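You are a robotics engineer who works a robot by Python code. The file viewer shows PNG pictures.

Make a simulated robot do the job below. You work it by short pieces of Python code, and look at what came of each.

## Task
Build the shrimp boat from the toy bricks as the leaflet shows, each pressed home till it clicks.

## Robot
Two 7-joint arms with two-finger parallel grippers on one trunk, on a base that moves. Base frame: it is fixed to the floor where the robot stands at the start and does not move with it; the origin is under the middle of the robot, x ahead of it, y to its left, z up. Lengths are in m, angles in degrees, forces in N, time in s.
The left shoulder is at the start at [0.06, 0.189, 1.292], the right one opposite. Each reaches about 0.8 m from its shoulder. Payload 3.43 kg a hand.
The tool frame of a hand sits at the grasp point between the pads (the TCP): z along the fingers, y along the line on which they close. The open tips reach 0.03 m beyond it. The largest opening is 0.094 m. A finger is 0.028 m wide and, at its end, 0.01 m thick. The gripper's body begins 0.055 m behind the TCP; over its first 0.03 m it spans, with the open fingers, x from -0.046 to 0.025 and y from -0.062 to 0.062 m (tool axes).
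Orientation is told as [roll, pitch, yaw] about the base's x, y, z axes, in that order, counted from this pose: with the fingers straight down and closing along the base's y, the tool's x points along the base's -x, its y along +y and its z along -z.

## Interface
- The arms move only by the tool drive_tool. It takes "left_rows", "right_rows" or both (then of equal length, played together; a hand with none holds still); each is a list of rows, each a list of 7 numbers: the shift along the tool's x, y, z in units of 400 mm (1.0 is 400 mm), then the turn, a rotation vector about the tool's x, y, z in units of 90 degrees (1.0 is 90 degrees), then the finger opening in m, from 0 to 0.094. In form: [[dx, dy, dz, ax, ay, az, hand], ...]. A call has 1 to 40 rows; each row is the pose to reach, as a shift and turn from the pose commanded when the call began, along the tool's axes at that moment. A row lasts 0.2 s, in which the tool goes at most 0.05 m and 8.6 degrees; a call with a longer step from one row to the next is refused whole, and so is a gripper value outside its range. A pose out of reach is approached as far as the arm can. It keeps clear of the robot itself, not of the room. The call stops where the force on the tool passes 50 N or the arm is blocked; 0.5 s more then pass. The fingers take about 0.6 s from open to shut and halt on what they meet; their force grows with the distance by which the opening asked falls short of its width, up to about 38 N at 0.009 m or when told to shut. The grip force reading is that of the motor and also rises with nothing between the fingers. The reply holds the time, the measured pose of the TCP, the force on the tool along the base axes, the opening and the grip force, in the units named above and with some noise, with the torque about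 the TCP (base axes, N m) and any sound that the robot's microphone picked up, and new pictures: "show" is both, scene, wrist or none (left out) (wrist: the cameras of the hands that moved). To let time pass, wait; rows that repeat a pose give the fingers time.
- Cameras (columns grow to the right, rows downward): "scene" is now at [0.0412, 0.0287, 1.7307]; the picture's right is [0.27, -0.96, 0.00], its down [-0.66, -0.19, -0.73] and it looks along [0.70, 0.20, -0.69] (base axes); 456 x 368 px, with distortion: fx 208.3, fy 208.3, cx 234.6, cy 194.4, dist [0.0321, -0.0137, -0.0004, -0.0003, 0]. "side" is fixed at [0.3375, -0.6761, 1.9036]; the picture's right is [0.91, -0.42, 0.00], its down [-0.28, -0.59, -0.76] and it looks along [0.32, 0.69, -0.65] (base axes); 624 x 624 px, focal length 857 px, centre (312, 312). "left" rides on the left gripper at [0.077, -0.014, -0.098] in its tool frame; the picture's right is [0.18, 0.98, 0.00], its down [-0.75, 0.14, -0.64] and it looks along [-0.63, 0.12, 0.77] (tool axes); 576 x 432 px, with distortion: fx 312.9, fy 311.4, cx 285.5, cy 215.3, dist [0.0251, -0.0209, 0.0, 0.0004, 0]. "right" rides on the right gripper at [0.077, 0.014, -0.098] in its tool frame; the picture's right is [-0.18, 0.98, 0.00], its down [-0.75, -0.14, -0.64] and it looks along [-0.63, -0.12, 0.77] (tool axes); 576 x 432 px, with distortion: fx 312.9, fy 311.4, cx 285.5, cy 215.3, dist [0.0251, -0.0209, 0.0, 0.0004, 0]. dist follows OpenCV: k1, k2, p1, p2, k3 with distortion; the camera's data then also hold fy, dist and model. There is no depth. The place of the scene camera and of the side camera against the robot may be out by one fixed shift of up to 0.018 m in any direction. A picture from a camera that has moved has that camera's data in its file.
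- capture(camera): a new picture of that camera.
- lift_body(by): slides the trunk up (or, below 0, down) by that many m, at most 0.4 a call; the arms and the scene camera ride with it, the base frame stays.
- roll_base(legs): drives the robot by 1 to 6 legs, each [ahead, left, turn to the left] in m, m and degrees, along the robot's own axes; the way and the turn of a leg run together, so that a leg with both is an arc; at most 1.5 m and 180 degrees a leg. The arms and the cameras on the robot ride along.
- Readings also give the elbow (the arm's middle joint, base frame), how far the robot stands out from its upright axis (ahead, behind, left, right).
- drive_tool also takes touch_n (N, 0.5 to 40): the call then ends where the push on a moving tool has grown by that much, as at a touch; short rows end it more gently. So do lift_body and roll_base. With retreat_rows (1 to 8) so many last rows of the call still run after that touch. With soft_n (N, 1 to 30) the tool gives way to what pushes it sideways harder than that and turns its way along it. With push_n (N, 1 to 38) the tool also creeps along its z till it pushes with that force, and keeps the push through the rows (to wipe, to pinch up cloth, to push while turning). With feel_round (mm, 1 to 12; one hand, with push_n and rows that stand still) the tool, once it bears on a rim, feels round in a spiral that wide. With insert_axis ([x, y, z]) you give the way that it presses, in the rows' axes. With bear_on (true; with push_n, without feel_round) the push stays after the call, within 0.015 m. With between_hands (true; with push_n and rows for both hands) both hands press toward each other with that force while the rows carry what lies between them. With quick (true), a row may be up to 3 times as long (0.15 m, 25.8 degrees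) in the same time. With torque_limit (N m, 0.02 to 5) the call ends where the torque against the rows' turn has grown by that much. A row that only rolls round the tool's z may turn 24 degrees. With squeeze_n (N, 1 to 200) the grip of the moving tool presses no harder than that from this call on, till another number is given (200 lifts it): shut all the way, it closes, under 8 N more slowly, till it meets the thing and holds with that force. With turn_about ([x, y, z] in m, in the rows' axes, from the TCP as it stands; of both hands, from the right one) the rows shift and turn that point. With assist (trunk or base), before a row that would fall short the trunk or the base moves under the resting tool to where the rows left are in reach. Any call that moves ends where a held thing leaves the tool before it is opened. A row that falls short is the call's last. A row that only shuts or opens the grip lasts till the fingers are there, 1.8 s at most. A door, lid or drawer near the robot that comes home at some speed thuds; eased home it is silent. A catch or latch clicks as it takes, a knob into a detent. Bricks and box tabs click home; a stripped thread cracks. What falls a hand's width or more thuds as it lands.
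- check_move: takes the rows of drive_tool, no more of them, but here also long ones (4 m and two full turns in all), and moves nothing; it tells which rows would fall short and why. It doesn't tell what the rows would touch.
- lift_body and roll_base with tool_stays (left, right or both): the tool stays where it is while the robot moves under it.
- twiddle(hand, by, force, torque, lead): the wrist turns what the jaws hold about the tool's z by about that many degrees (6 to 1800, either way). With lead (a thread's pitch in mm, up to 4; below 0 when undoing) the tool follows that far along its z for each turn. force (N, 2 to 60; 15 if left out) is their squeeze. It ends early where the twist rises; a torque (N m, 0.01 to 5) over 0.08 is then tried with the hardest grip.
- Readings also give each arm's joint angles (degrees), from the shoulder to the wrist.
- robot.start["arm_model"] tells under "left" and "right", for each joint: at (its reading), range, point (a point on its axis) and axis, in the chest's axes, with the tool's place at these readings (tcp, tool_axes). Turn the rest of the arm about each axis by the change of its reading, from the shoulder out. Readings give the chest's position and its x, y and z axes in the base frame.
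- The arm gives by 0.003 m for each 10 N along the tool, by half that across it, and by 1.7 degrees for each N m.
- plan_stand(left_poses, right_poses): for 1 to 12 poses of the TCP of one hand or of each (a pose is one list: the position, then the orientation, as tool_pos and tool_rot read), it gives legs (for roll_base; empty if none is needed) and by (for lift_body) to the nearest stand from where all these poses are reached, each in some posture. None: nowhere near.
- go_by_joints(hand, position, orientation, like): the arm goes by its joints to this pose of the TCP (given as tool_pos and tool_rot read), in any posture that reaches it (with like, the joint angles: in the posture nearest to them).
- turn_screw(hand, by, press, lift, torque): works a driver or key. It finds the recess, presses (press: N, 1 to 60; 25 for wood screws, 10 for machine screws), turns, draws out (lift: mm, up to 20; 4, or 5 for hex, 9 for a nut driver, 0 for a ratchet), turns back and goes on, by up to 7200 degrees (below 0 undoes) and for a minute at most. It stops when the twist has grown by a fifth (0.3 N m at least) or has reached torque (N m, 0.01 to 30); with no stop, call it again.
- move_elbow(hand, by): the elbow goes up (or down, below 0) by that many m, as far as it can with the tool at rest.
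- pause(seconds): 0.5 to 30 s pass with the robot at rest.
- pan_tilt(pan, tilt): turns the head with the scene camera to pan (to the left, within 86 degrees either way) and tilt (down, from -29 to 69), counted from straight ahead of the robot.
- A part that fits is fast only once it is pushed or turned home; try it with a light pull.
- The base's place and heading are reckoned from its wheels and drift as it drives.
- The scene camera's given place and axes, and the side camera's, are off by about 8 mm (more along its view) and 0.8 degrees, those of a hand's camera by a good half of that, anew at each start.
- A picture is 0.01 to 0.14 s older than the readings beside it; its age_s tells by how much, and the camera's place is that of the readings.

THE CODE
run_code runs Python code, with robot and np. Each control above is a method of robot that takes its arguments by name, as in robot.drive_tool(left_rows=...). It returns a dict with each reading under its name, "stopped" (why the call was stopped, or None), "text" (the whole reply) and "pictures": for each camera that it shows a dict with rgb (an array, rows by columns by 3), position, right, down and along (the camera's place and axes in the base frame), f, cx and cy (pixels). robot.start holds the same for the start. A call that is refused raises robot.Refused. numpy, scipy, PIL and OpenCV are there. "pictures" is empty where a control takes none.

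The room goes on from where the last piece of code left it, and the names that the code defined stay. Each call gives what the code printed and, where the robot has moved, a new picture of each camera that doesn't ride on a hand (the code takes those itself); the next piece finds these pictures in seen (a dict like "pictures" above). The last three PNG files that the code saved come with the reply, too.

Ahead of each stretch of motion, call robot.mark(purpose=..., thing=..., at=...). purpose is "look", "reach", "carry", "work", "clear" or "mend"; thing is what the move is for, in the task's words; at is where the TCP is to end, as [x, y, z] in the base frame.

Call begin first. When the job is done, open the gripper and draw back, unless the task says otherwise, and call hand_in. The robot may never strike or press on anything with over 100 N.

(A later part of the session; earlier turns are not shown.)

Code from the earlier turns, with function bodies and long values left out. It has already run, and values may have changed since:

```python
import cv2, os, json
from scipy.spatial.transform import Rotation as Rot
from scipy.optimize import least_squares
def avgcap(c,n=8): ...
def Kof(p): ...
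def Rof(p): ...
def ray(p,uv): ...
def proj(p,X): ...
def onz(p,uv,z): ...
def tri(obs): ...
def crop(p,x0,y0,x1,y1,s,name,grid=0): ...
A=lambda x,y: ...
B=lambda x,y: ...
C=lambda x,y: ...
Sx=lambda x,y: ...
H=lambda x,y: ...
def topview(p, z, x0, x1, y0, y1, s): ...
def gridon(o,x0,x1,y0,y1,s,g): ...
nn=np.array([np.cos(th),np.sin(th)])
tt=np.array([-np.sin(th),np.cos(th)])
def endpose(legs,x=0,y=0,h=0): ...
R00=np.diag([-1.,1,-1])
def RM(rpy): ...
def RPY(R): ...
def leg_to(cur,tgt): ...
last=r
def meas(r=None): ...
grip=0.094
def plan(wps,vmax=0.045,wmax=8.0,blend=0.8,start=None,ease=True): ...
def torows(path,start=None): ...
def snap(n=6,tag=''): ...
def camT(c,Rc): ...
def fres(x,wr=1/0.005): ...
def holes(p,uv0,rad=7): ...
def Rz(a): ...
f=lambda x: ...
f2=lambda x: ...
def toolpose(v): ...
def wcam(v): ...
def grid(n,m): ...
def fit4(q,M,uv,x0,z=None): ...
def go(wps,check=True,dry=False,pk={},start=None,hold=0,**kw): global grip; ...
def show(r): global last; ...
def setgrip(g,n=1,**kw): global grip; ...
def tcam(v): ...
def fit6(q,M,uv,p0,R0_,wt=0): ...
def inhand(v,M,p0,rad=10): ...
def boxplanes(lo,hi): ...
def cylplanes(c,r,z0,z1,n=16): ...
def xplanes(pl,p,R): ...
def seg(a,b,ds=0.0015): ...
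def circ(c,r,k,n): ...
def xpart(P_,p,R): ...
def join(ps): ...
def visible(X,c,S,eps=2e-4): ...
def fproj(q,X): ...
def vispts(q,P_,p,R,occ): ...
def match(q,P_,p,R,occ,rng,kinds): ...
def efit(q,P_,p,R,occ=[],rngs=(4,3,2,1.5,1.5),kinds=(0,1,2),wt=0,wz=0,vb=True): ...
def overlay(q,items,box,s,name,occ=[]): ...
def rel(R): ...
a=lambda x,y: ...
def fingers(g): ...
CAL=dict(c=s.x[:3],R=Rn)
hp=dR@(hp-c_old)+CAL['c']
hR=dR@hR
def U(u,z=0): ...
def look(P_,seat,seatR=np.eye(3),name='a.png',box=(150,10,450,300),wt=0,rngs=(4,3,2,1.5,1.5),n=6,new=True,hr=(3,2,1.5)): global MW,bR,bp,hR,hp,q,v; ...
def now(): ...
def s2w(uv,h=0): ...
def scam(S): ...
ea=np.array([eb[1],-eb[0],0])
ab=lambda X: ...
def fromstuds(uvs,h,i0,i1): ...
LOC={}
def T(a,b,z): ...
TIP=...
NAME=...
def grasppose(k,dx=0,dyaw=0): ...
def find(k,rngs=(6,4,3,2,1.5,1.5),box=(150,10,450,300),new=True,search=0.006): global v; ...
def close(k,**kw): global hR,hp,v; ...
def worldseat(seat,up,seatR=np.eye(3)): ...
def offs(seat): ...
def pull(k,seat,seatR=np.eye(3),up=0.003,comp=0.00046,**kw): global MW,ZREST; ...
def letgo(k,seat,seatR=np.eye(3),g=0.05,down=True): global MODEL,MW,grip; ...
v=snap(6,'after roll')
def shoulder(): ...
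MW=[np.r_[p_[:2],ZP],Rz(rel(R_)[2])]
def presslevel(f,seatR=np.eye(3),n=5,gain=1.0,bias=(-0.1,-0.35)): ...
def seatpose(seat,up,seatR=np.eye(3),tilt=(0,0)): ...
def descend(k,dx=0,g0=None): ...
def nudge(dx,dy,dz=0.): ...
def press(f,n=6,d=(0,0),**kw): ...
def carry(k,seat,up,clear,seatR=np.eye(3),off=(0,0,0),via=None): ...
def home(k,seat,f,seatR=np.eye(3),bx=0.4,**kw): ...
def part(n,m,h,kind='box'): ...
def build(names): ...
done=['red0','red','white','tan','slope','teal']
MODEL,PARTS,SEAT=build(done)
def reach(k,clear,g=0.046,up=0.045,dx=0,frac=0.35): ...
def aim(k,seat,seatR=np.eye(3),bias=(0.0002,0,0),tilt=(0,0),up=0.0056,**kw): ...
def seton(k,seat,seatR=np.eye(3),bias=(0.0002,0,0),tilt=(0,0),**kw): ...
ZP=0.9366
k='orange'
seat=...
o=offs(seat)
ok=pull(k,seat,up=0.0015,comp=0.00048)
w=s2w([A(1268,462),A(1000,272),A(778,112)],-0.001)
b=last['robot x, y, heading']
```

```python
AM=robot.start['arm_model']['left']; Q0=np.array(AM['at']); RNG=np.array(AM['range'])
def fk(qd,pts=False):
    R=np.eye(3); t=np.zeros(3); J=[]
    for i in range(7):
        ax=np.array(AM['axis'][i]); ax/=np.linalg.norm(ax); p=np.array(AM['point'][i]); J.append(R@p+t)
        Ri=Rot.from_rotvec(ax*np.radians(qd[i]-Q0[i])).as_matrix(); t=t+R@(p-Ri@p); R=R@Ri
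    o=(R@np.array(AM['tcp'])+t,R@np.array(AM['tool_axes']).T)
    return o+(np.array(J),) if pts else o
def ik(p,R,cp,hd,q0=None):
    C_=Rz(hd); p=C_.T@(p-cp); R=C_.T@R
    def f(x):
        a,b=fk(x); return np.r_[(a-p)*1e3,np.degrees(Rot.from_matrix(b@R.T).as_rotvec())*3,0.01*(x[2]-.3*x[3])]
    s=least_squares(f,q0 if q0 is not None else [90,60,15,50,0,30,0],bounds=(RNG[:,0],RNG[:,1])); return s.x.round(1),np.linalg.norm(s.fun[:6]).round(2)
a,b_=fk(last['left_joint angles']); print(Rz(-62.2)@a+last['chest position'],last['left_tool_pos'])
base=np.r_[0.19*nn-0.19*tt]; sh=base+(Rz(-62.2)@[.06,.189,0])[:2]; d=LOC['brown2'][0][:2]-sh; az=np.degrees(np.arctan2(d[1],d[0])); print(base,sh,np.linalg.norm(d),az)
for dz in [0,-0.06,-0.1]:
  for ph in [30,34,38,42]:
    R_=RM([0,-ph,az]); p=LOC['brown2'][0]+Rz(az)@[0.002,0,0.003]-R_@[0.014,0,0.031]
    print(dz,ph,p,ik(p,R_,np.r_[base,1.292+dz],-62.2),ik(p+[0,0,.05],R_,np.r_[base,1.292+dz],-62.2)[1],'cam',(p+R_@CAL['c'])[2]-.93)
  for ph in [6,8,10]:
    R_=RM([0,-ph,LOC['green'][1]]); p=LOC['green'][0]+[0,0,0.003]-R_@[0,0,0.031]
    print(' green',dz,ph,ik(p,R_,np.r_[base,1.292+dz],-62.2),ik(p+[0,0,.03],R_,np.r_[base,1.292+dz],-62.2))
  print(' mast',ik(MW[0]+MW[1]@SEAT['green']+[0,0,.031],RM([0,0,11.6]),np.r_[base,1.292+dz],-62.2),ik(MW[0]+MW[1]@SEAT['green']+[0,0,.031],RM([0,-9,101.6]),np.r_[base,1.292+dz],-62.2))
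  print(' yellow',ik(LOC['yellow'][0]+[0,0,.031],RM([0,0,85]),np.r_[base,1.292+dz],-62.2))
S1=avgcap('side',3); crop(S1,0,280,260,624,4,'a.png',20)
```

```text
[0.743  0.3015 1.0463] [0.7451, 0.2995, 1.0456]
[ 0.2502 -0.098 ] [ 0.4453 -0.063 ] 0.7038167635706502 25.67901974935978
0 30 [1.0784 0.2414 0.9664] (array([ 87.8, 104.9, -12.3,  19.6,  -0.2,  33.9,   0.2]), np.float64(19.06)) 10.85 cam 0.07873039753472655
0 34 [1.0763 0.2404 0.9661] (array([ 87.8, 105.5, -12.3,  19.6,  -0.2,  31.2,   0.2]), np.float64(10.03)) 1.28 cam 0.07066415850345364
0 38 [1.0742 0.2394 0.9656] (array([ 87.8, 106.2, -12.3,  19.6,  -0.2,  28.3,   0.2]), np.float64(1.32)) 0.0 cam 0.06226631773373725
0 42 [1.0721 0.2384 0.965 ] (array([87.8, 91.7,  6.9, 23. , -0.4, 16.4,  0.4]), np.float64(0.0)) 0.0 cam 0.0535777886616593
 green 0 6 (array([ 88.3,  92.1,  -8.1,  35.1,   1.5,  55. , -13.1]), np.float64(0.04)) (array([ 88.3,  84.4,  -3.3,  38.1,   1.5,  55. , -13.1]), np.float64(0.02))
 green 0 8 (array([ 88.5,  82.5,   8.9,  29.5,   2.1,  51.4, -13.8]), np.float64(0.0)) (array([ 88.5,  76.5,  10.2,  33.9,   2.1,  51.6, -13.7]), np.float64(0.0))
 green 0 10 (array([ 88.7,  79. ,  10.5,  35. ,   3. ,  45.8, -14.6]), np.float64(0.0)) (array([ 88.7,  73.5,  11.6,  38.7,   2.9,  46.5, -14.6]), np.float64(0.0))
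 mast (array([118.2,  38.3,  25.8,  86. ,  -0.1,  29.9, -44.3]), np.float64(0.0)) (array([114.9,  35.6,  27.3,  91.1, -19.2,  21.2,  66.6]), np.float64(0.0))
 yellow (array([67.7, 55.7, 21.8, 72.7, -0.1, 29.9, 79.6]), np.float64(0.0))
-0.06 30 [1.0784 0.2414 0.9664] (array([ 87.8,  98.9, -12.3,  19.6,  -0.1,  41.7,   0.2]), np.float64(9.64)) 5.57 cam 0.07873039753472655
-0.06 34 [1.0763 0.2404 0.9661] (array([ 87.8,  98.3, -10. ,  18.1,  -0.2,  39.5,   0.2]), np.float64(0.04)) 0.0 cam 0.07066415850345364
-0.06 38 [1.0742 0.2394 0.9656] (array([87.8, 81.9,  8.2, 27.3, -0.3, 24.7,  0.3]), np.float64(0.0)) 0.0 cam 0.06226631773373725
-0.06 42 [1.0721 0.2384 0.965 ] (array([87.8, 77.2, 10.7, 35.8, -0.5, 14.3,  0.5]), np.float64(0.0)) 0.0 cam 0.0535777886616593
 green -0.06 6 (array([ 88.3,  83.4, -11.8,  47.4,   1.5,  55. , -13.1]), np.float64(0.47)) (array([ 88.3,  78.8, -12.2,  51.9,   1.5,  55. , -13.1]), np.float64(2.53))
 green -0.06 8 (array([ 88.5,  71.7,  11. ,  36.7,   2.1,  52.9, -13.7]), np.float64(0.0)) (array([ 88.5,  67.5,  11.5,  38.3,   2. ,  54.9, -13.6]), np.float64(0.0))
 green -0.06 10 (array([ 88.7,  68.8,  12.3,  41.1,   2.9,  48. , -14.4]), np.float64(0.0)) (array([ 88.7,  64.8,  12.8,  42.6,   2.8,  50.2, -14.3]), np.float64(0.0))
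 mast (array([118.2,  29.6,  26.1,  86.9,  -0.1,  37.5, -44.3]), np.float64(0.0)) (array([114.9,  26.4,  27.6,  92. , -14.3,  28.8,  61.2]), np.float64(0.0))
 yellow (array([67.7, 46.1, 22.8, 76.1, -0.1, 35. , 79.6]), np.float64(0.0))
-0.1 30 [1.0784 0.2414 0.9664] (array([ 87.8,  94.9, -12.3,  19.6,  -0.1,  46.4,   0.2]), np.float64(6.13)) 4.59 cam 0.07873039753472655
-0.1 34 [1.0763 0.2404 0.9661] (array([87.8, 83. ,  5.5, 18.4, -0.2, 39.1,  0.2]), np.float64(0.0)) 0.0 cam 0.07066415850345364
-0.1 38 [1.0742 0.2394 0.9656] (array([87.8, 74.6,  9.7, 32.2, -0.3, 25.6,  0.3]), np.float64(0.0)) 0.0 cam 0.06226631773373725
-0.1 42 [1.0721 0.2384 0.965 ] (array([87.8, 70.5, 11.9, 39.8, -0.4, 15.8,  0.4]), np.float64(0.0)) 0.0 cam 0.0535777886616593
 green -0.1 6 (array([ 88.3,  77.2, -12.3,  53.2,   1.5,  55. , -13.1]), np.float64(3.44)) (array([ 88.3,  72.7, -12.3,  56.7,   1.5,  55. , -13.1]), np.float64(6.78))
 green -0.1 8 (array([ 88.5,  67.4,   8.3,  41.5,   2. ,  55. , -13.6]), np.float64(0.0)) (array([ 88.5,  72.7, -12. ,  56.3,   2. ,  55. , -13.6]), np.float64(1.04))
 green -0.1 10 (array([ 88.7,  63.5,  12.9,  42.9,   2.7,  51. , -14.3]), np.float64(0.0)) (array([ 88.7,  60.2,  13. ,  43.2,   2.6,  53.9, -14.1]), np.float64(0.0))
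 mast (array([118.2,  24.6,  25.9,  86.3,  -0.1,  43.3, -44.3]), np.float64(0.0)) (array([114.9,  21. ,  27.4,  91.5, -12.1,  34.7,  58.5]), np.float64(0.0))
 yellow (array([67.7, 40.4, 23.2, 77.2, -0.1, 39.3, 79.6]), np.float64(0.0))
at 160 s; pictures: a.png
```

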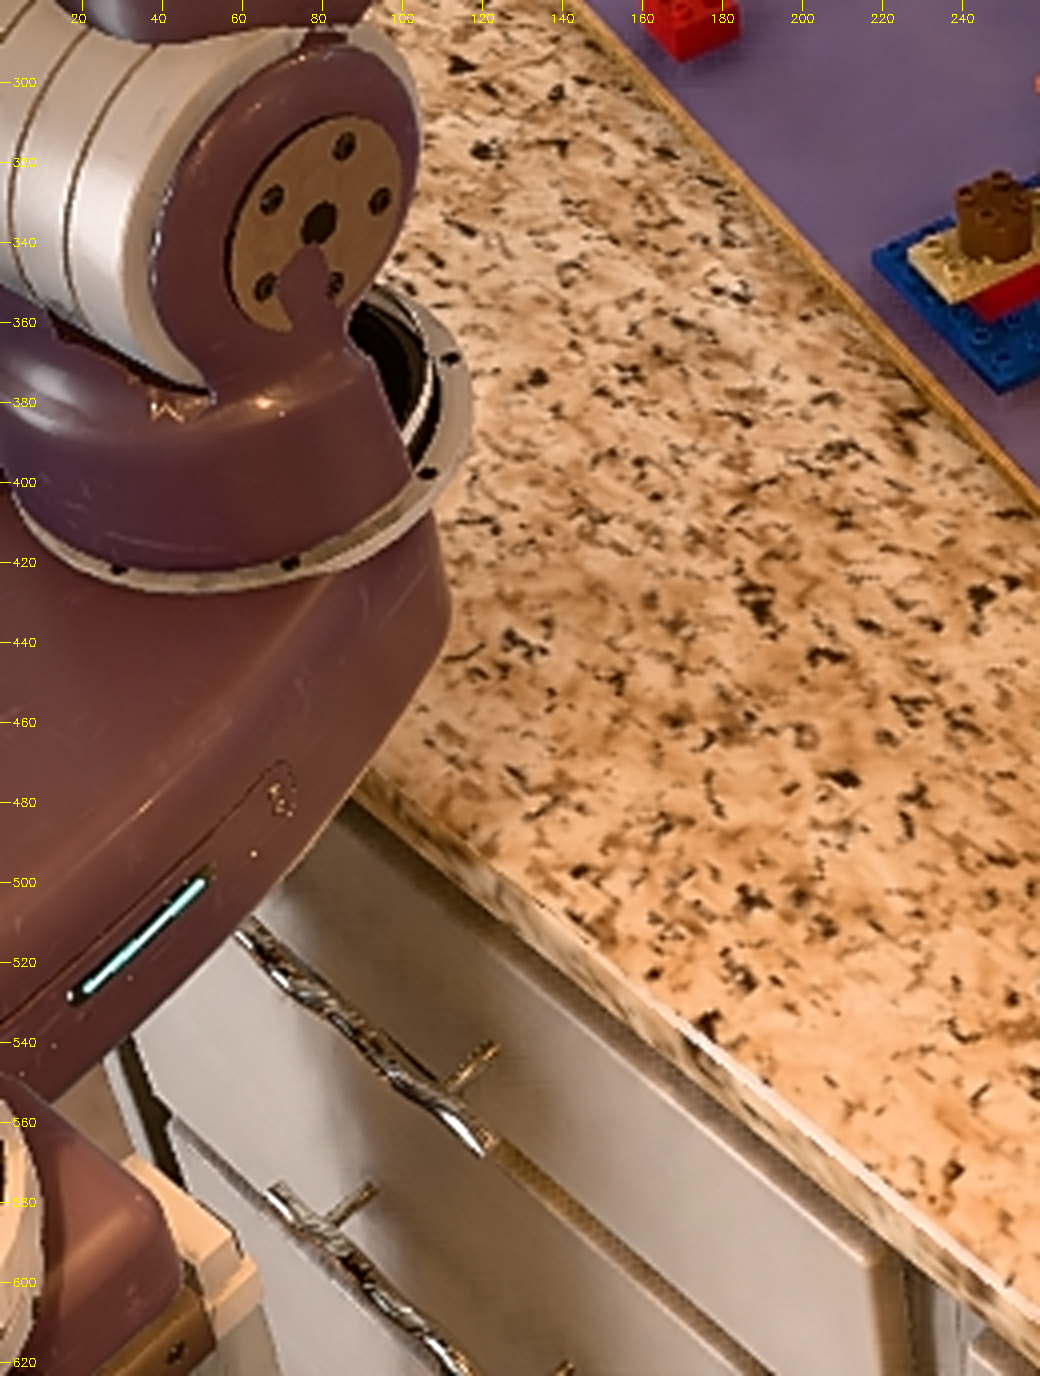

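```python
letgo(k,seat); done.append(k)
tp,tR=now()
go([(np.r_[tp[:2],ZP+0.115+0.03],RM([0,0,11.6]),grip,0.025)],check=False)
k='brown2'; PH=39
def slant(k,az,ph=None):
    R_=RM([0,-(ph or PH),az]); return LOC[k][0]+Rz(az)@[0.002,0,0.003]-R_@[0.014,0,0.031],R_
robot.mark(purpose='reach',thing=NAME[k],at=slant(k,26)[0].tolist())
r=robot.roll_base(legs=[[0.16,0.003,0]]); show(r); assert not r['stopped']
r=robot.lift_body(by=-0.06); show(r); assert not r['stopped']
b=np.array(last['robot x, y, heading']); d=(LOC[k][0]-shoulder())[:2]; az=np.degrees(np.arctan2(d[1],d[0])); print('n,t',b[:2]@nn,b[:2]@tt,np.linalg.norm(d),az)
g,Rg=slant(k,az); pre=g-Rg@[0,0,0.045]
print(ab(now()[0]),ab(pre),ik(g,Rg,np.array(last['chest position']),b[2]))
W_=[(T(0.28,0.218,1.018),RM([0,-PH*.6,az-4]),0.048),(pre,Rg,0.048)]
go(W_+[(g,Rg,0.048)],dry=True)
```

```text
time: 161.1 | left_tool_pos: [0.7423, 0.2996, 1.0439] | left_tool_rot: [-0.6, 0.4, 11.4] | left_contact_force: [0.1, 0.6, -0.4] | left_torque: [0.03, 0.03, 0.02] | left_finger_gap: 0.0498 | left_finger_force: 0.0 | left_joint angles: [93.8, 36.6, 29.2, 79.4, 0.6, 35.2, -20.6] | robot x, y, heading: [0.174, 0.0372, -62.2] | chest position: [0.1764, 0.0383, 1.2908]
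time: 162.2 | left_tool_pos: [0.7416, 0.2996, 1.0818] | left_tool_rot: [-0.2, 0.0, 11.4] | left_contact_force: [0.0, -0.5, -0.3] | left_torque: [-0.01, 0.02, 0.01] | left_finger_gap: 0.0498 | left_finger_force: 0.0 | left_joint angles: [93.7, 31.7, 27.9, 81.8, 0.3, 38.5, -20.3] | robot x, y, heading: [0.174, 0.0372, -62.2] | chest position: [0.1765, 0.0383, 1.2907]
time: 164.1 | left_tool_pos: [0.8222, 0.1516, 1.0821] | left_tool_rot: [-0.1, 0.1, 10.9] | left_contact_force: [0.1, 1.0, 0.2] | left_torque: [0.01, 0.01, 0.0] | left_finger_gap: 0.0498 | left_finger_force: 0.1 | left_joint angles: [93.7, 31.7, 27.9, 81.8, 0.3, 38.5, -20.2] | robot x, y, heading: [0.2495, -0.1031, -62.8] | chest position: [0.2561, -0.1028, 1.2917]
time: 165.4 | left_tool_pos: [0.8217, 0.1543, 1.0224] | left_tool_rot: [-0.2, 0.1, 10.9] | left_contact_force: [0.6, -0.4, 0.2] | left_torque: [0.0, 0.01, -0.01] | left_finger_gap: 0.0498 | left_finger_force: 0.1 | left_joint angles: [93.7, 31.9, 27.2, 82.1, 0.3, 38.6, -20.2] | robot x, y, heading: [0.2494, -0.1029, -62.8] | chest position: [0.2534, -0.1027, 1.2302]
n,t 0.18734494930271808 -0.19414077359164408 0.7072111827238902 26.168356423085477
[[0.16   0.2257]] [[0.396  0.2509]] (array([89. , 79.9,  9.1, 30.3, -0. , 21.7, -0.1]), np.float64(0.0))
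check 8 every row is in reach
at 165 s; pictures: scene, side
```

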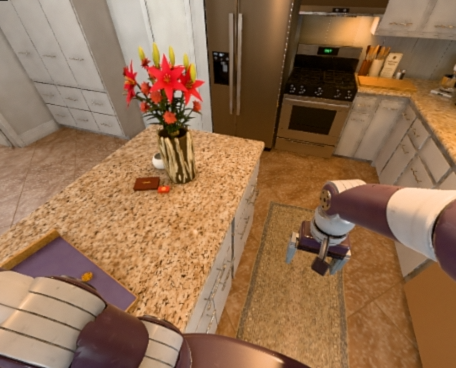

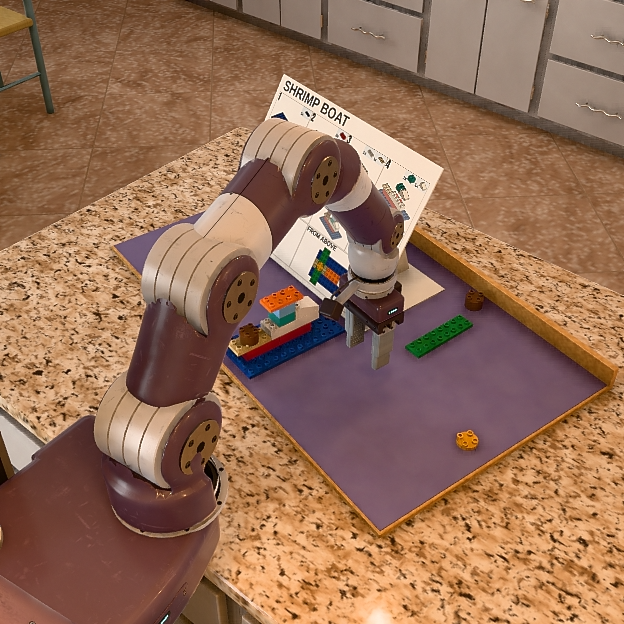

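```python
old=LOC['green'][0].copy(); qq=find('green',box=(0,0,576,330)); d=LOC['green'][0]-old; os.rename('a.png','b.png')
if qq>0.6 and np.linalg.norm(d[:2])<0.008:
    LOC[k]=(LOC[k][0]+[d[0],d[1],0],LOC[k][1])
    g,Rg=slant(k,az); pre=g-Rg@[0,0,0.045]
    go([W_[0],(pre,Rg,0.048,0.03)])
    find(k)
```

```text
found green q 0.93 [0.9845 0.1964 0.9292] 13.54 shift [ 1.3  0.5 -0.4] -0.22 in tool [-167.27   10.18   92.89] [-0.18  0.07 -2.53]
check 9 every row is in reach
time: 167.6 | left_tool_pos: [1.0487, 0.2268, 1.0006] | left_tool_rot: [-0.2, -38.8, 26.0] | left_contact_force: [-0.2, 0.0, -0.1] | left_torque: [-0.03, 0.0, -0.02] | left_finger_gap: 0.0498 | left_finger_force: 0.1 | left_joint angles: [88.9, 62.7, 17.2, 47.4, 0.6, 13.8, -0.7] | robot x, y, heading: [0.2495, -0.1029, -62.8] | chest position: [0.254, -0.1015, 1.2314]
  found brown2 q 0.72 [1.0818 0.2429 0.9314] 43.12 shift [0.8 0.4 1.8] -0.54 in tool [15.15  0.06 76.4 ] [ -5.77  38.52 -16.32]
at 168 s; pictures: scene, side, a.png
```

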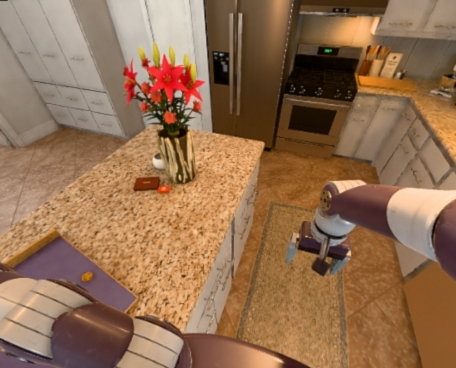

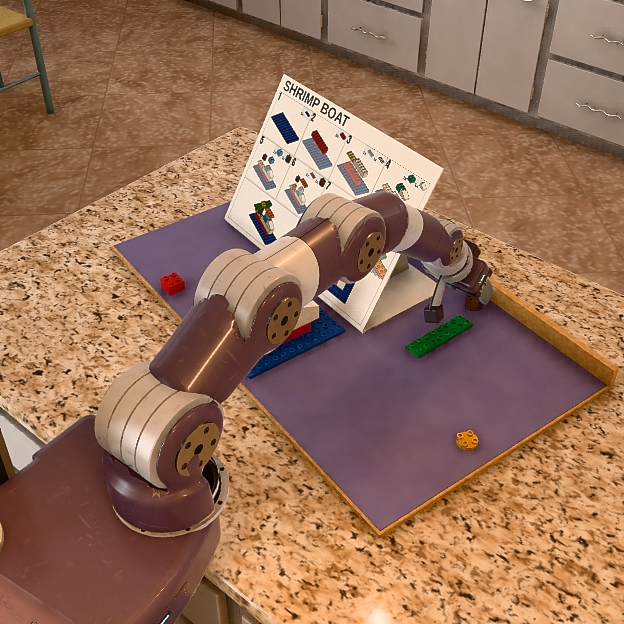

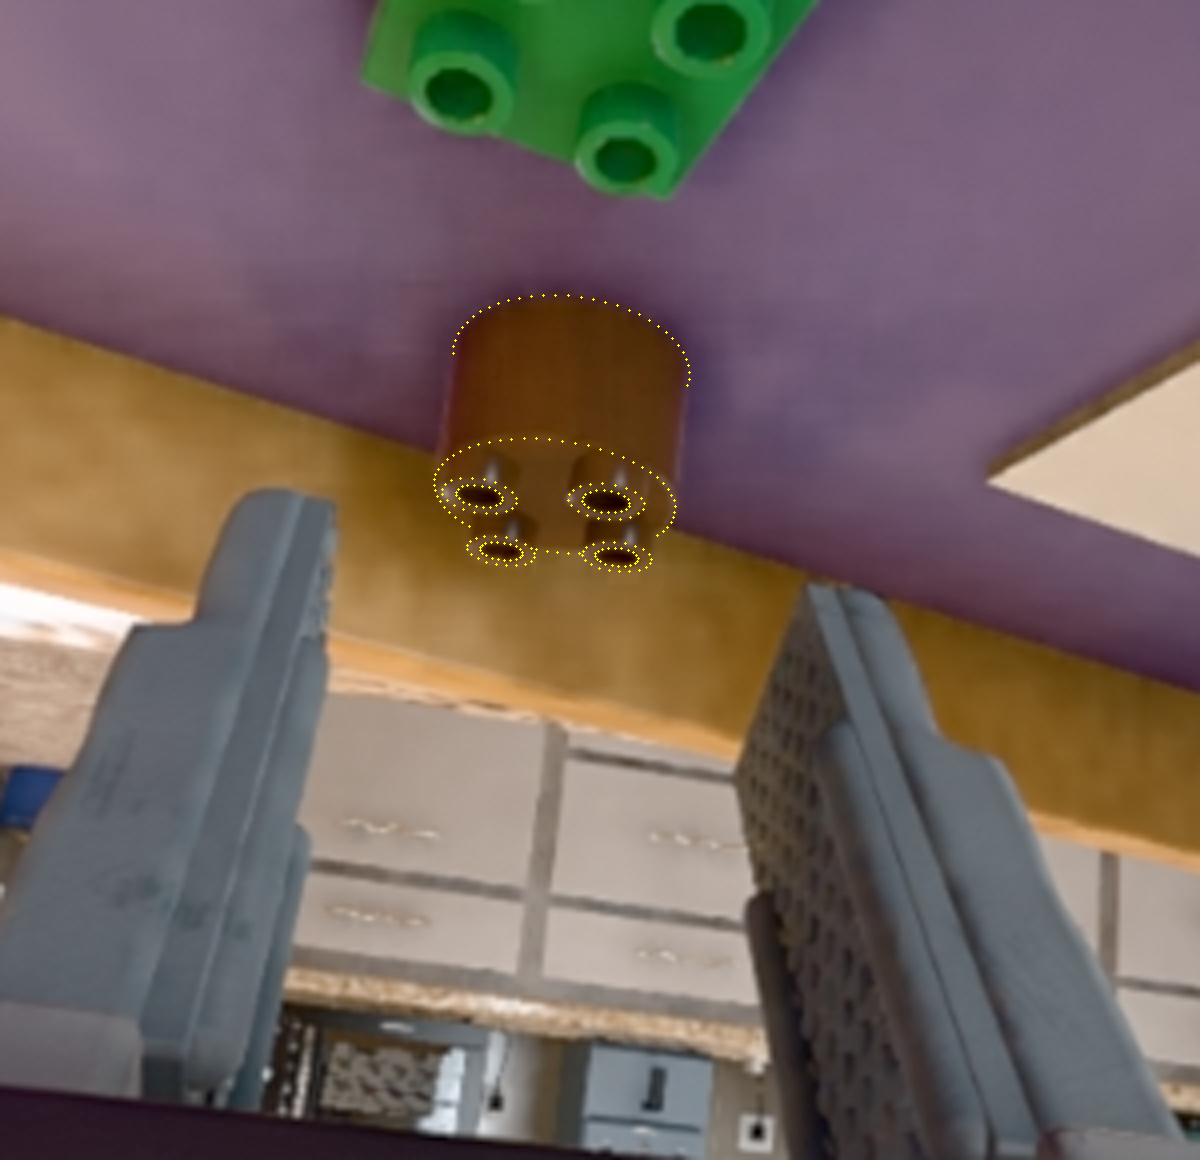

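```python
qw=wcam(v); a4=lambda x,y:(150+x/4-.5,10+y/4-.5)
wl=onz(qw,[a4(0,315),a4(430,455),a4(700,537),a4(1198,690)],LOC[k][0][2]); print('wall gap',(wl-LOC[k][0])@ea)
def slant(k,az,ph=None):
    R_=RM([0,-(ph or PH),az]); return LOC[k][0]+Rz(az)@[-0.005,0,0.0035]-R_@[0.014,0,0.031],R_
g,Rg=slant(k,az)
tipa=max((g+Rg@[-.014,s*.032,.031]-LOC[k][0])@ea for s in(1,-1)); print('finger',tipa)
if ((wl-LOC[k][0])@ea).min()-tipa>0.003:
    r=go([(g-Rg@[0,0,0.025],Rg,0.042,0.012),(g,Rg,0.042,0.009)])
    find(k,rngs=(4,3,2,2,1.5,1.5)); print(Rg.T@(slant(k,az)[0]-toolpose(v)[0]))
```

```text
wall gap [0.033  0.0341 0.0331 0.0323]
finger 0.024297407840375762
check 6 every row is in reach
time: 169.1 | left_tool_pos: [1.0689, 0.2354, 0.9665] | left_tool_rot: [0.0, -39.2, 26.0] | left_contact_force: [0.4, 0.7, -0.5] | left_torque: [-0.01, -0.01, -0.01] | left_finger_gap: 0.0418 | left_finger_force: 0.1 | left_joint angles: [88.9, 76.1, 10.5, 36.0, 0.0, 18.2, -0.1] | robot x, y, heading: [0.2495, -0.1029, -62.8] | chest position: [0.2542, -0.1014, 1.2314]
  found brown2 q 0.78 [1.0824 0.2424 0.9306] 42.98 shift [ 0.6 -0.5 -0.8] -0.15 in tool [11.33  0.11 36.08] [ -5.6   38.83 -16.36]
[-0.001   0.0002 -0.0008]
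at 169 s; pictures: scene, side, a.png
```

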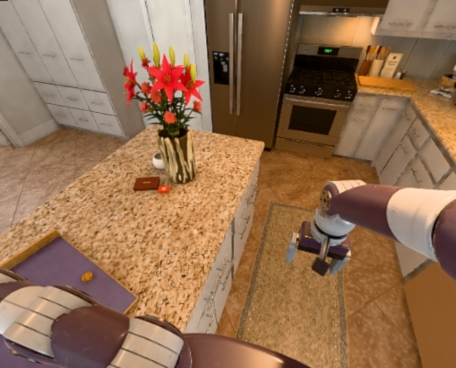

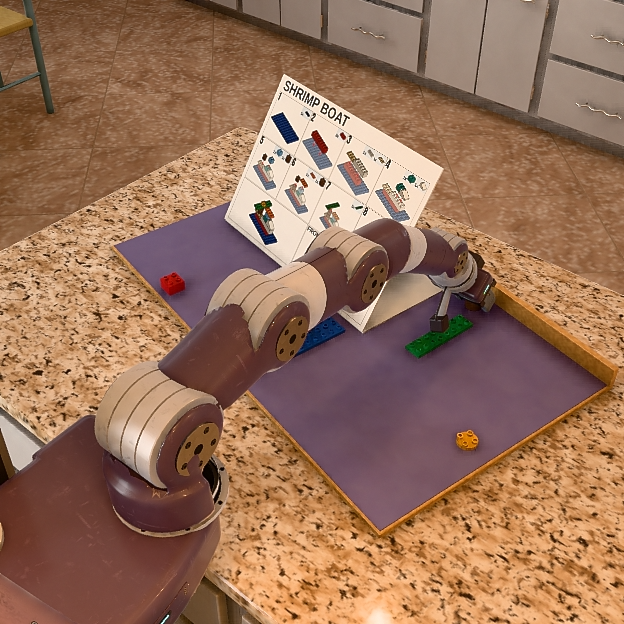

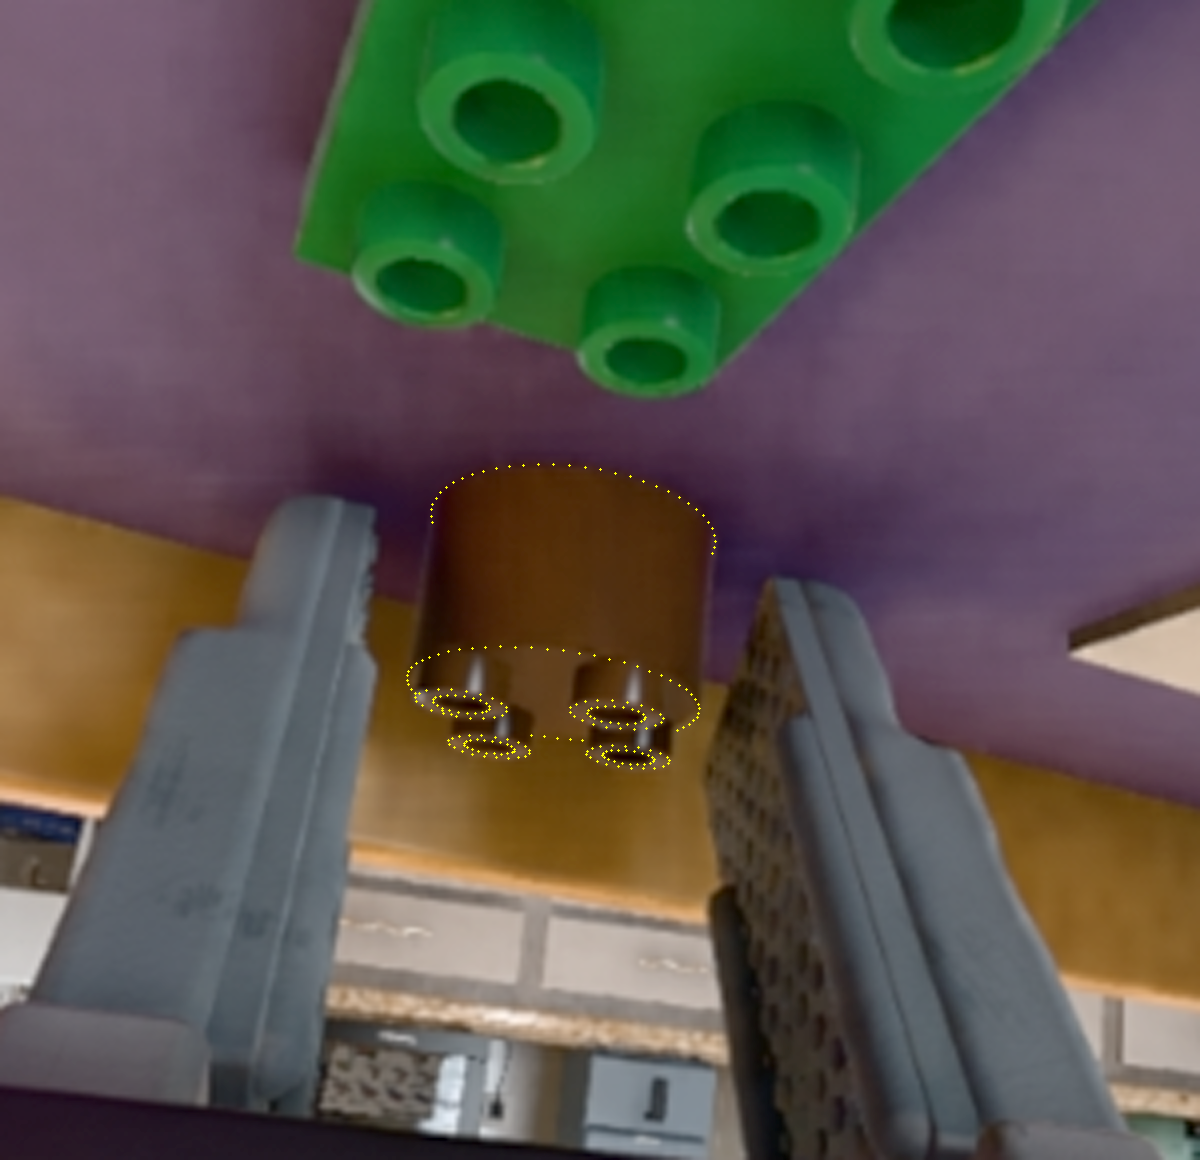

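```python
ok=close(k); print(ok)
if ok:
    tp,tR=now(); sh=shoulder(); u=(tp-sh)*[1,1,0]; D=np.linalg.norm(u); u/=D; Rs=RM([0,-39.2,np.degrees(np.arctan2(u[1],u[0]))])
    dst=tp-u*0.23; print(dst,RPY(Rs))
    robot.mark(purpose='carry',thing=NAME[k],at=dst.tolist())
    r=go([(tp+[0,0,0.035]-u*0.012,Rs,0,0.018),(dst+[0,0,0.035]+u*0.005,Rs,0,0.035),(dst+[0,0,0.006],Rs,0,0.014)])
    t2,R2=now(); print(RPY(R2))
    r=go([(t2-[0,0,0.014],R2,0,0.0035)],touch_n=2.5,pk=dict(ease=False),check=False)
    v=snap(4); tp,tR=toolpose(v); hp,hR=efit(tcam(v),PARTS[k],hp,hR,fingers(v['gap']),wt=100); print(tp+tR@hp,rel(tR@hR))
    overlay(tcam(v),[(PARTS[k],hp,hR)],(150,10,450,300),4,'a.png',fingers(v['gap']))
```

```text
time: 170.0 | left_tool_pos: [1.0689, 0.2357, 0.9669] | left_tool_rot: [0.2, -38.9, 25.9] | left_contact_force: [-0.6, 0.4, 0.6] | left_mean force: [0.2, -0.19, 0.52] | left_torque: [-0.03, -0.03, -0.03] | left_finger_gap: 0.0304 | left_finger_force: 38.6 | left_joint angles: [88.9, 76.3, 10.3, 35.8, 0.1, 18.5, -0.4] | robot x, y, heading: [0.2495, -0.1029, -62.8] | chest position: [0.2539, -0.1016, 1.2314]
  fit: 172/202 inl, med 0.17 px, bias -0.22 0.10
  in hand [11.46  0.05 36.51] [ -5.97  38.89 -16.9 ]
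True
[0.8635 0.1352 0.966 ] [  0.     -39.2     26.1061]
check 12 every row is in reach
time: 172.9 | left_tool_pos: [0.8638, 0.1333, 0.9734] | left_tool_rot: [-0.2, -39.5, 26.5] | left_contact_force: [0.1, -0.7, -0.1] | left_torque: [-0.02, -0.02, 0.02] | left_finger_gap: 0.0303 | left_finger_force: 38.0 | left_joint angles: [88.8, 25.6, 47.7, 92.5, 0.0, -25.3, 0.3] | robot x, y, heading: [0.2495, -0.1029, -62.8] | chest position: [0.253, -0.1017, 1.2306]
[ -0.1213 -39.3906  26.4392]
time: 174.2 | left_tool_pos: [0.8618, 0.1331, 0.9666] | left_tool_rot: [-0.2, -39.4, 26.6] | left_contact_force: [-0.6, 0.5, 0.4] | left_torque: [0.01, 0.02, -0.01] | left_finger_gap: 0.0303 | left_finger_force: 38.2 | left_joint angles: [88.8, 26.8, 48.0, 91.7, 0.1, -25.9, 0.3] | robot x, y, heading: [0.2494, -0.1029, -62.8] | chest position: [0.2529, -0.1017, 1.2305] | stopped in row 4 (left hand): the force on the tool changed by as much as was asked; the commanded pose now lies on the row's line, as far along as the tool got
  fit: 171/201 inl, med 0.21 px, bias -0.24 0.18
[0.8759 0.1411 0.9308] [-0.22 -0.3  43.66]
at 174 s; pictures: scene, side, a.png
```

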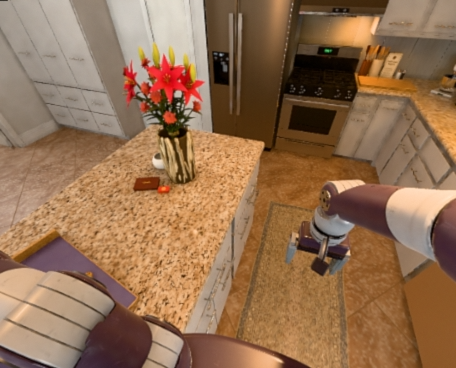

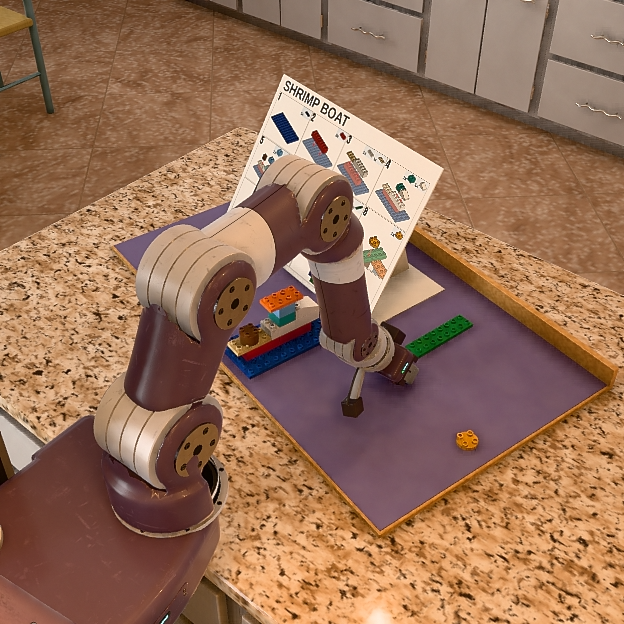

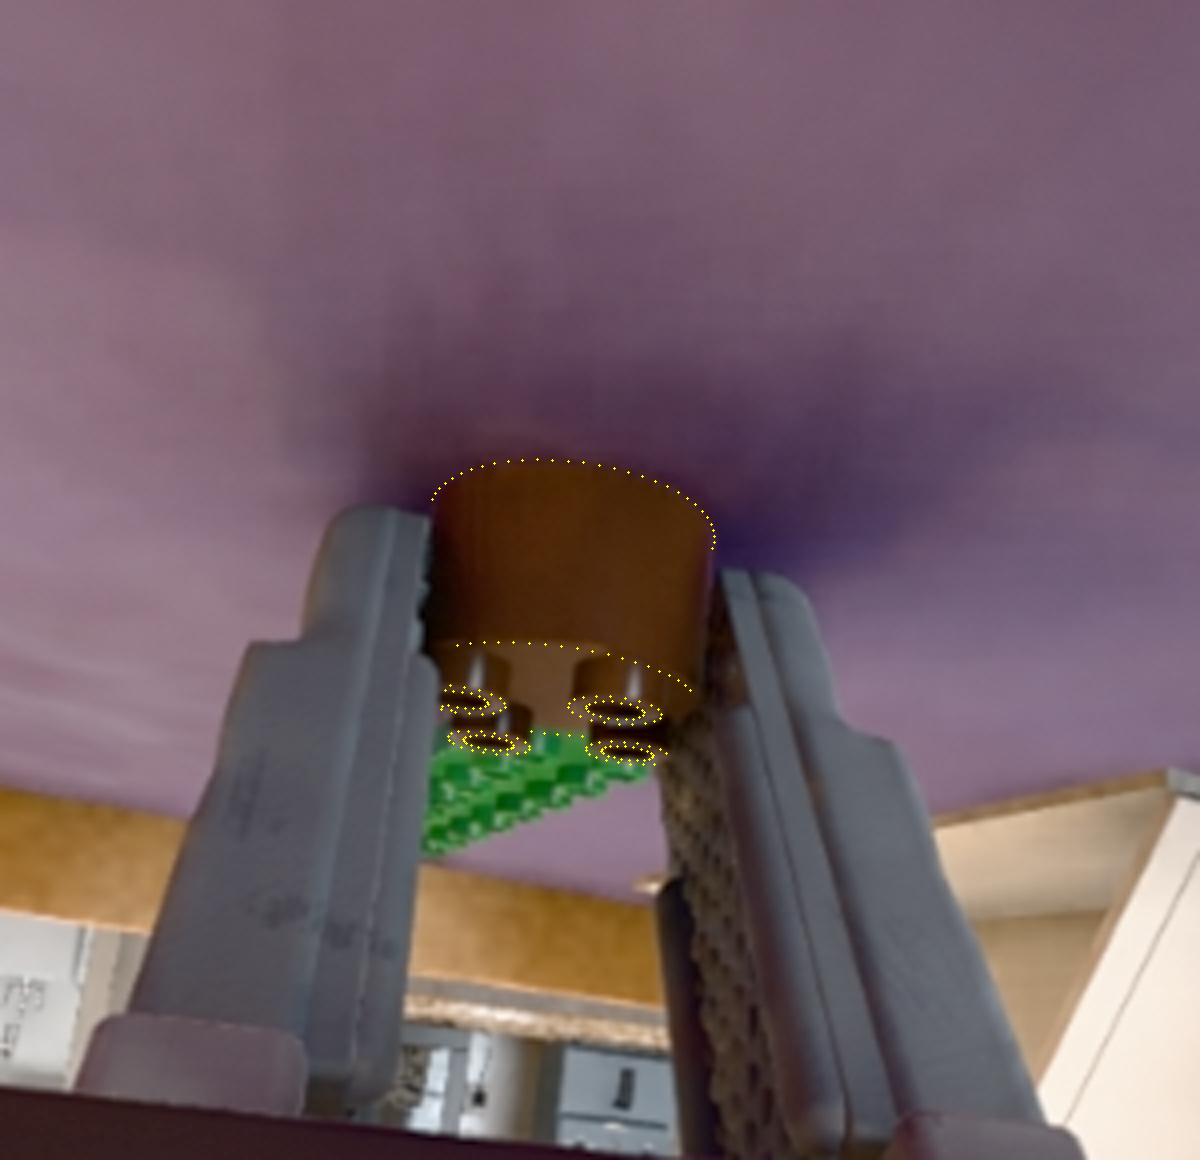

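```python
c=tp+tR@hp; LOC[k]=(c,43.7)
robot.mark(purpose='reach',thing=NAME[k],at=grasppose(k)[0].tolist())
setgrip(0.05)
W_=[]
for f in [0.25,0.5,0.75]:
    ph=39.4*(1-f); R_=RM([0,-ph,26.4+(43.7-26.4)*max(0,f-0.5)*2]); W_.append((c+[0,0,0.006+0.014*np.sin(np.radians(ph))]+u*0.005*(1-f)-R_@[0,0,0.031],R_,0.05))
TIP[k]=0.0065; g,Rg=grasppose(k)
go(W_+[(g,Rg,0.05)])
qq=find(k,rngs=(4,3,2,2,1.5,1.5)); tp,tR=toolpose(v); e=tR.T@(LOC[k][0]-tp)
if qq>0.6 and abs(e[0])<0.003 and abs(e[1])<0.003 and 0.033<e[2]<0.04 and close(k):
    seat=SEAT[k]; MODEL=build(done)[0]
    carry(k,seat,0.011,0.072,via=T(0.05,0.28,0)[:2])
    look(PARTS[k],seat,rngs=(8,6,4,3,2,1.5,1.5),wt=300)
```

```text
time: 174.8 | left_tool_pos: [0.8645, 0.1346, 0.9677] | left_tool_rot: [-0.2, -39.4, 26.6] | left_contact_force: [-0.2, 0.1, -0.7] | left_mean force: [0.03, -0.16, -0.04] | left_torque: [0.0, 0.0, 0.01] | left_finger_gap: 0.0504 | left_finger_force: 0.0 | left_joint angles: [88.8, 26.9, 47.8, 91.6, 0.1, -25.7, 0.2] | robot x, y, heading: [0.2495, -0.1029, -62.8] | chest position: [0.2532, -0.1016, 1.2306]
check 7 every row is in reach
time: 176.6 | left_tool_pos: [0.8758, 0.1387, 0.9664] | left_tool_rot: [0.1, 0.2, 43.5] | left_contact_force: [-0.3, -0.5, 1.0] | left_torque: [0.01, 0.02, 0.02] | left_finger_gap: 0.0504 | left_finger_force: 0.0 | left_joint angles: [88.8, 55.1, 6.5, 81.7, -0.1, 36.8, 17.4] | robot x, y, heading: [0.2495, -0.1029, -62.8] | chest position: [0.2535, -0.1024, 1.2336]
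  found brown2 q 0.78 [0.8739 0.1412 0.9303] 43.85 shift [-2.   0.1 -0.4] 0.15 in tool [ 0.9   0.68 37.34] [ 0.22 -0.14 -0.36]
time: 177.2 | left_tool_pos: [0.8762, 0.1383, 0.9664] | left_tool_rot: [0.2, 0.3, 43.5] | left_contact_force: [0.0, -0.3, -0.4] | left_mean force: [-0.17, 0.24, 0.04] | left_torque: [-0.01, -0.03, 0.0] | left_finger_gap: 0.031 | left_finger_force: 37.9 | left_joint angles: [88.8, 55.1, 6.5, 81.6, -0.1, 37.0, 17.5] | robot x, y, heading: [0.2495, -0.1029, -62.8] | chest position: [0.2536, -0.1023, 1.2336]
  fit: 130/205 inl, med 0.36 px, bias -0.05 -0.11
  in hand [ 1.65 -0.88 34.26] [-0.07 -0.09  0.92]
check 12 every row is in reach
time: 179.9 | left_tool_pos: [0.68, 0.2896, 1.024] | left_tool_rot: [0.1, -0.3, 12.6] | left_contact_force: [0.7, -0.5, -0.3] | left_torque: [0.03, 0.01, -0.01] | left_finger_gap: 0.031 | left_finger_force: 38.4 | left_joint angles: [119.8, 38.8, 10.6, 96.2, 0.4, 34.1, -44.8] | robot x, y, heading: [0.2495, -0.103, -62.8] | chest position: [0.2547, -0.1009, 1.2341]
  fit: 127/208 inl, med 0.38 px, bias -0.06 -0.03
  fit: 1072/1382 inl, med 0.26 px, bias -0.16 -0.09
  in hand [ 0.85 -0.68 35.34] [-0.09 -0.08  0.8 ]  model [0.7431 0.3004 0.936 ] [ 0.1   0.2  11.47] moved [ 0.7  0.9 -0.6]
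  OFFSET from seat mm [-1.03 -0.75  8.08] deg [ 0.08 -0.68  0.39]
at 180 s; pictures: scene, side, a.png
```

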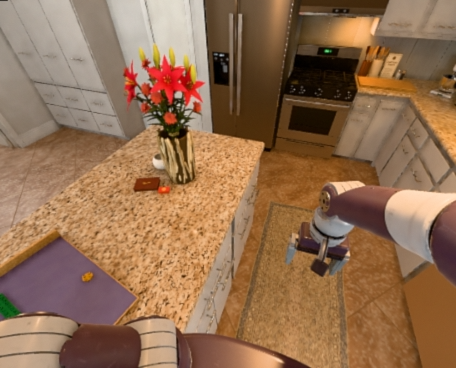

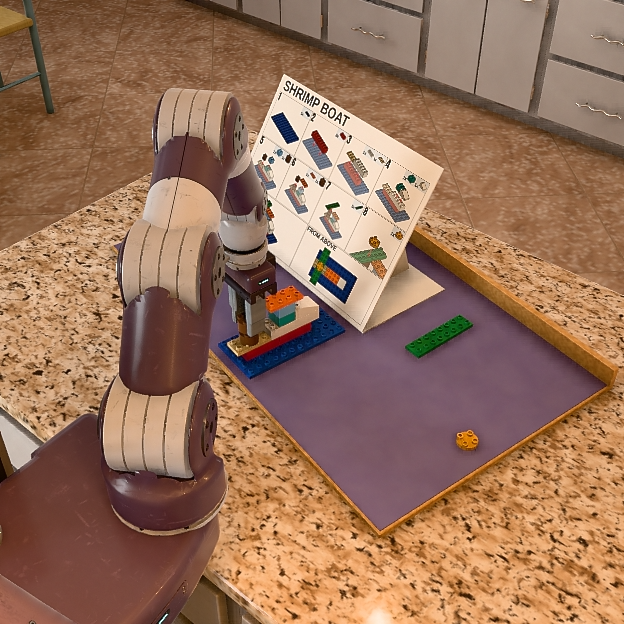

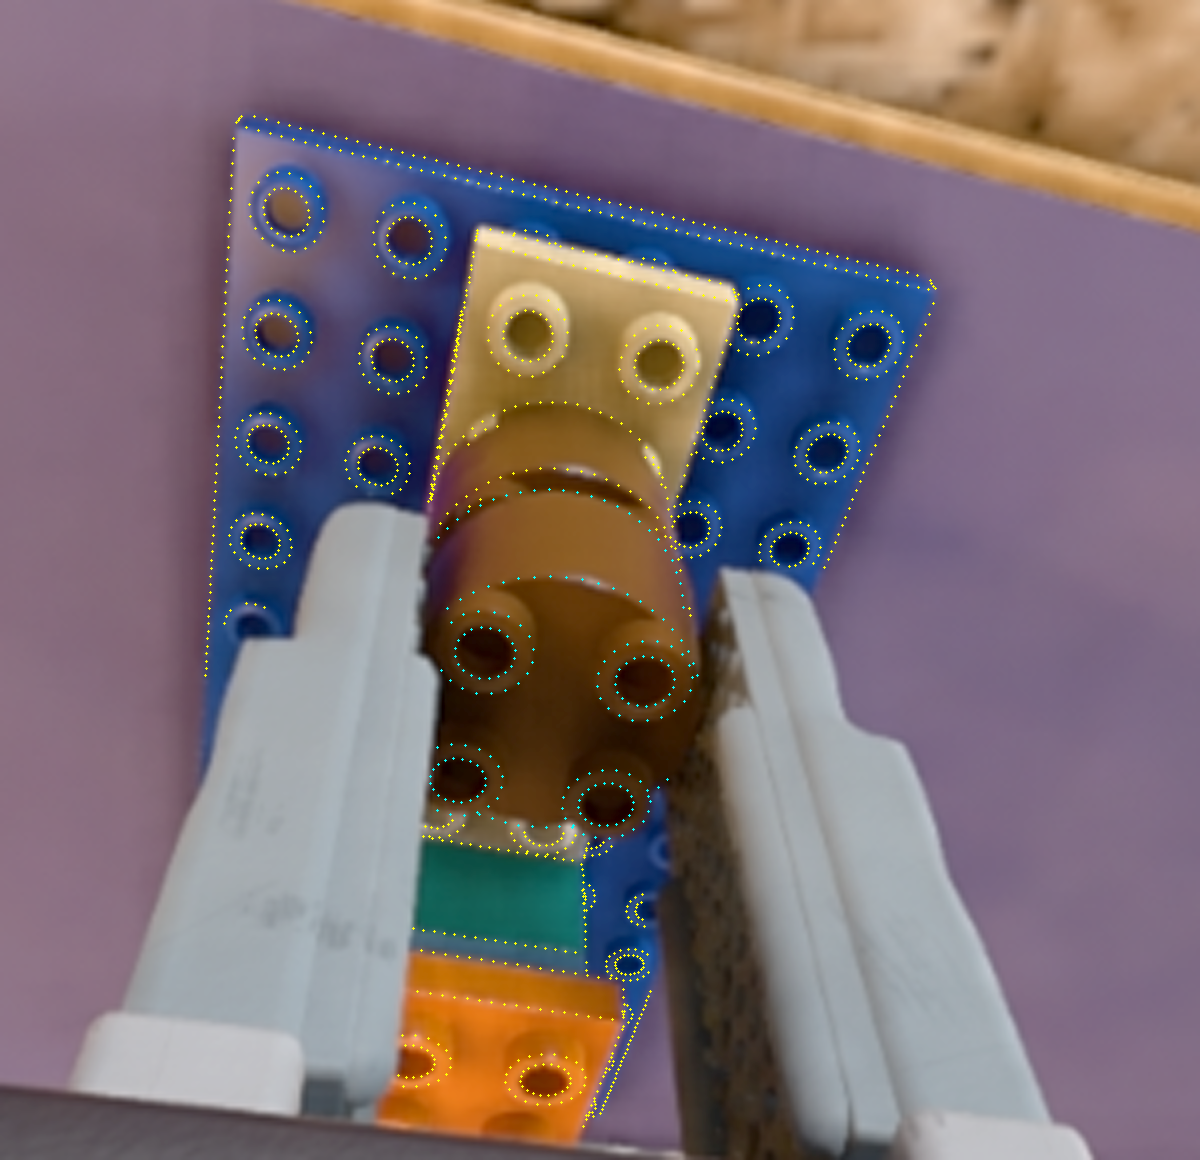

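```python
v=snap(16); q=tcam(v); fo=fingers(v['gap']); res=[]
for z0 in [0.0345,0.036,0.0375]:
  for wt in [0,300]:
    for kinds in [(0,1,2),(0,1)]:
        a_,aR=efit(q,PARTS[k],[0.00085-(z0-0.03534)*0.62,0,z0],R00,fo,rngs=(3,2,1.5,1.2,1.2),wt=wt,kinds=kinds,vb=False); print(z0,wt,kinds,(a_*1e3).round(2),rel(aR@R00),round(efit.q,2)); res.append((efit.q,a_,aR))
_,a_,aR=max(res,key=lambda x:x[0])
overlay(q,[(PARTS[k],a_,aR)],(240,110,345,230),10,'a.png',fo)
o=(255*(v['rgb']/255.)**.5).astype(np.uint8); crop(o,240,110,345,230,10,'b.png')
```

```text
0.0345 0 (0, 1, 2) [ 0.47  0.73 36.07] [-3.25  0.22 -0.41] 0.72
0.0345 0 (0, 1) [ 0.47  0.74 36.09] [-3.25  0.28 -0.4 ] 0.82
0.0345 300 (0, 1, 2) [ 0.57 -0.61 35.76] [-0.02 -0.    0.76] 0.62
0.0345 300 (0, 1) [ 0.36 -0.59 36.06] [-0.02  0.01  0.53] 0.66
0.036 0 (0, 1, 2) [ 0.48  0.74 36.06] [-3.26  0.22 -0.41] 0.73
0.036 0 (0, 1) [ 0.48  0.74 36.08] [-3.27  0.27 -0.42] 0.81
0.036 300 (0, 1, 2) [ 0.56 -0.61 35.78] [-0.02 -0.    0.79] 0.6
0.036 300 (0, 1) [ 0.37 -0.59 36.06] [-0.02  0.01  0.55] 0.67
0.0375 0 (0, 1, 2) [ 0.49  0.72 36.02] [-3.22  0.2  -0.41] 0.72
0.0375 0 (0, 1) [ 0.47  0.74 36.11] [-3.26  0.3  -0.39] 0.83
0.0375 300 (0, 1, 2) [ 0.61 -0.62 35.7 ] [-0.03 -0.    0.75] 0.62
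0.0375 300 (0, 1) [ 0.37 -0.6  36.04] [-0.02  0.    0.55] 0.66
at 180 s; pictures: a.png, b.png
```

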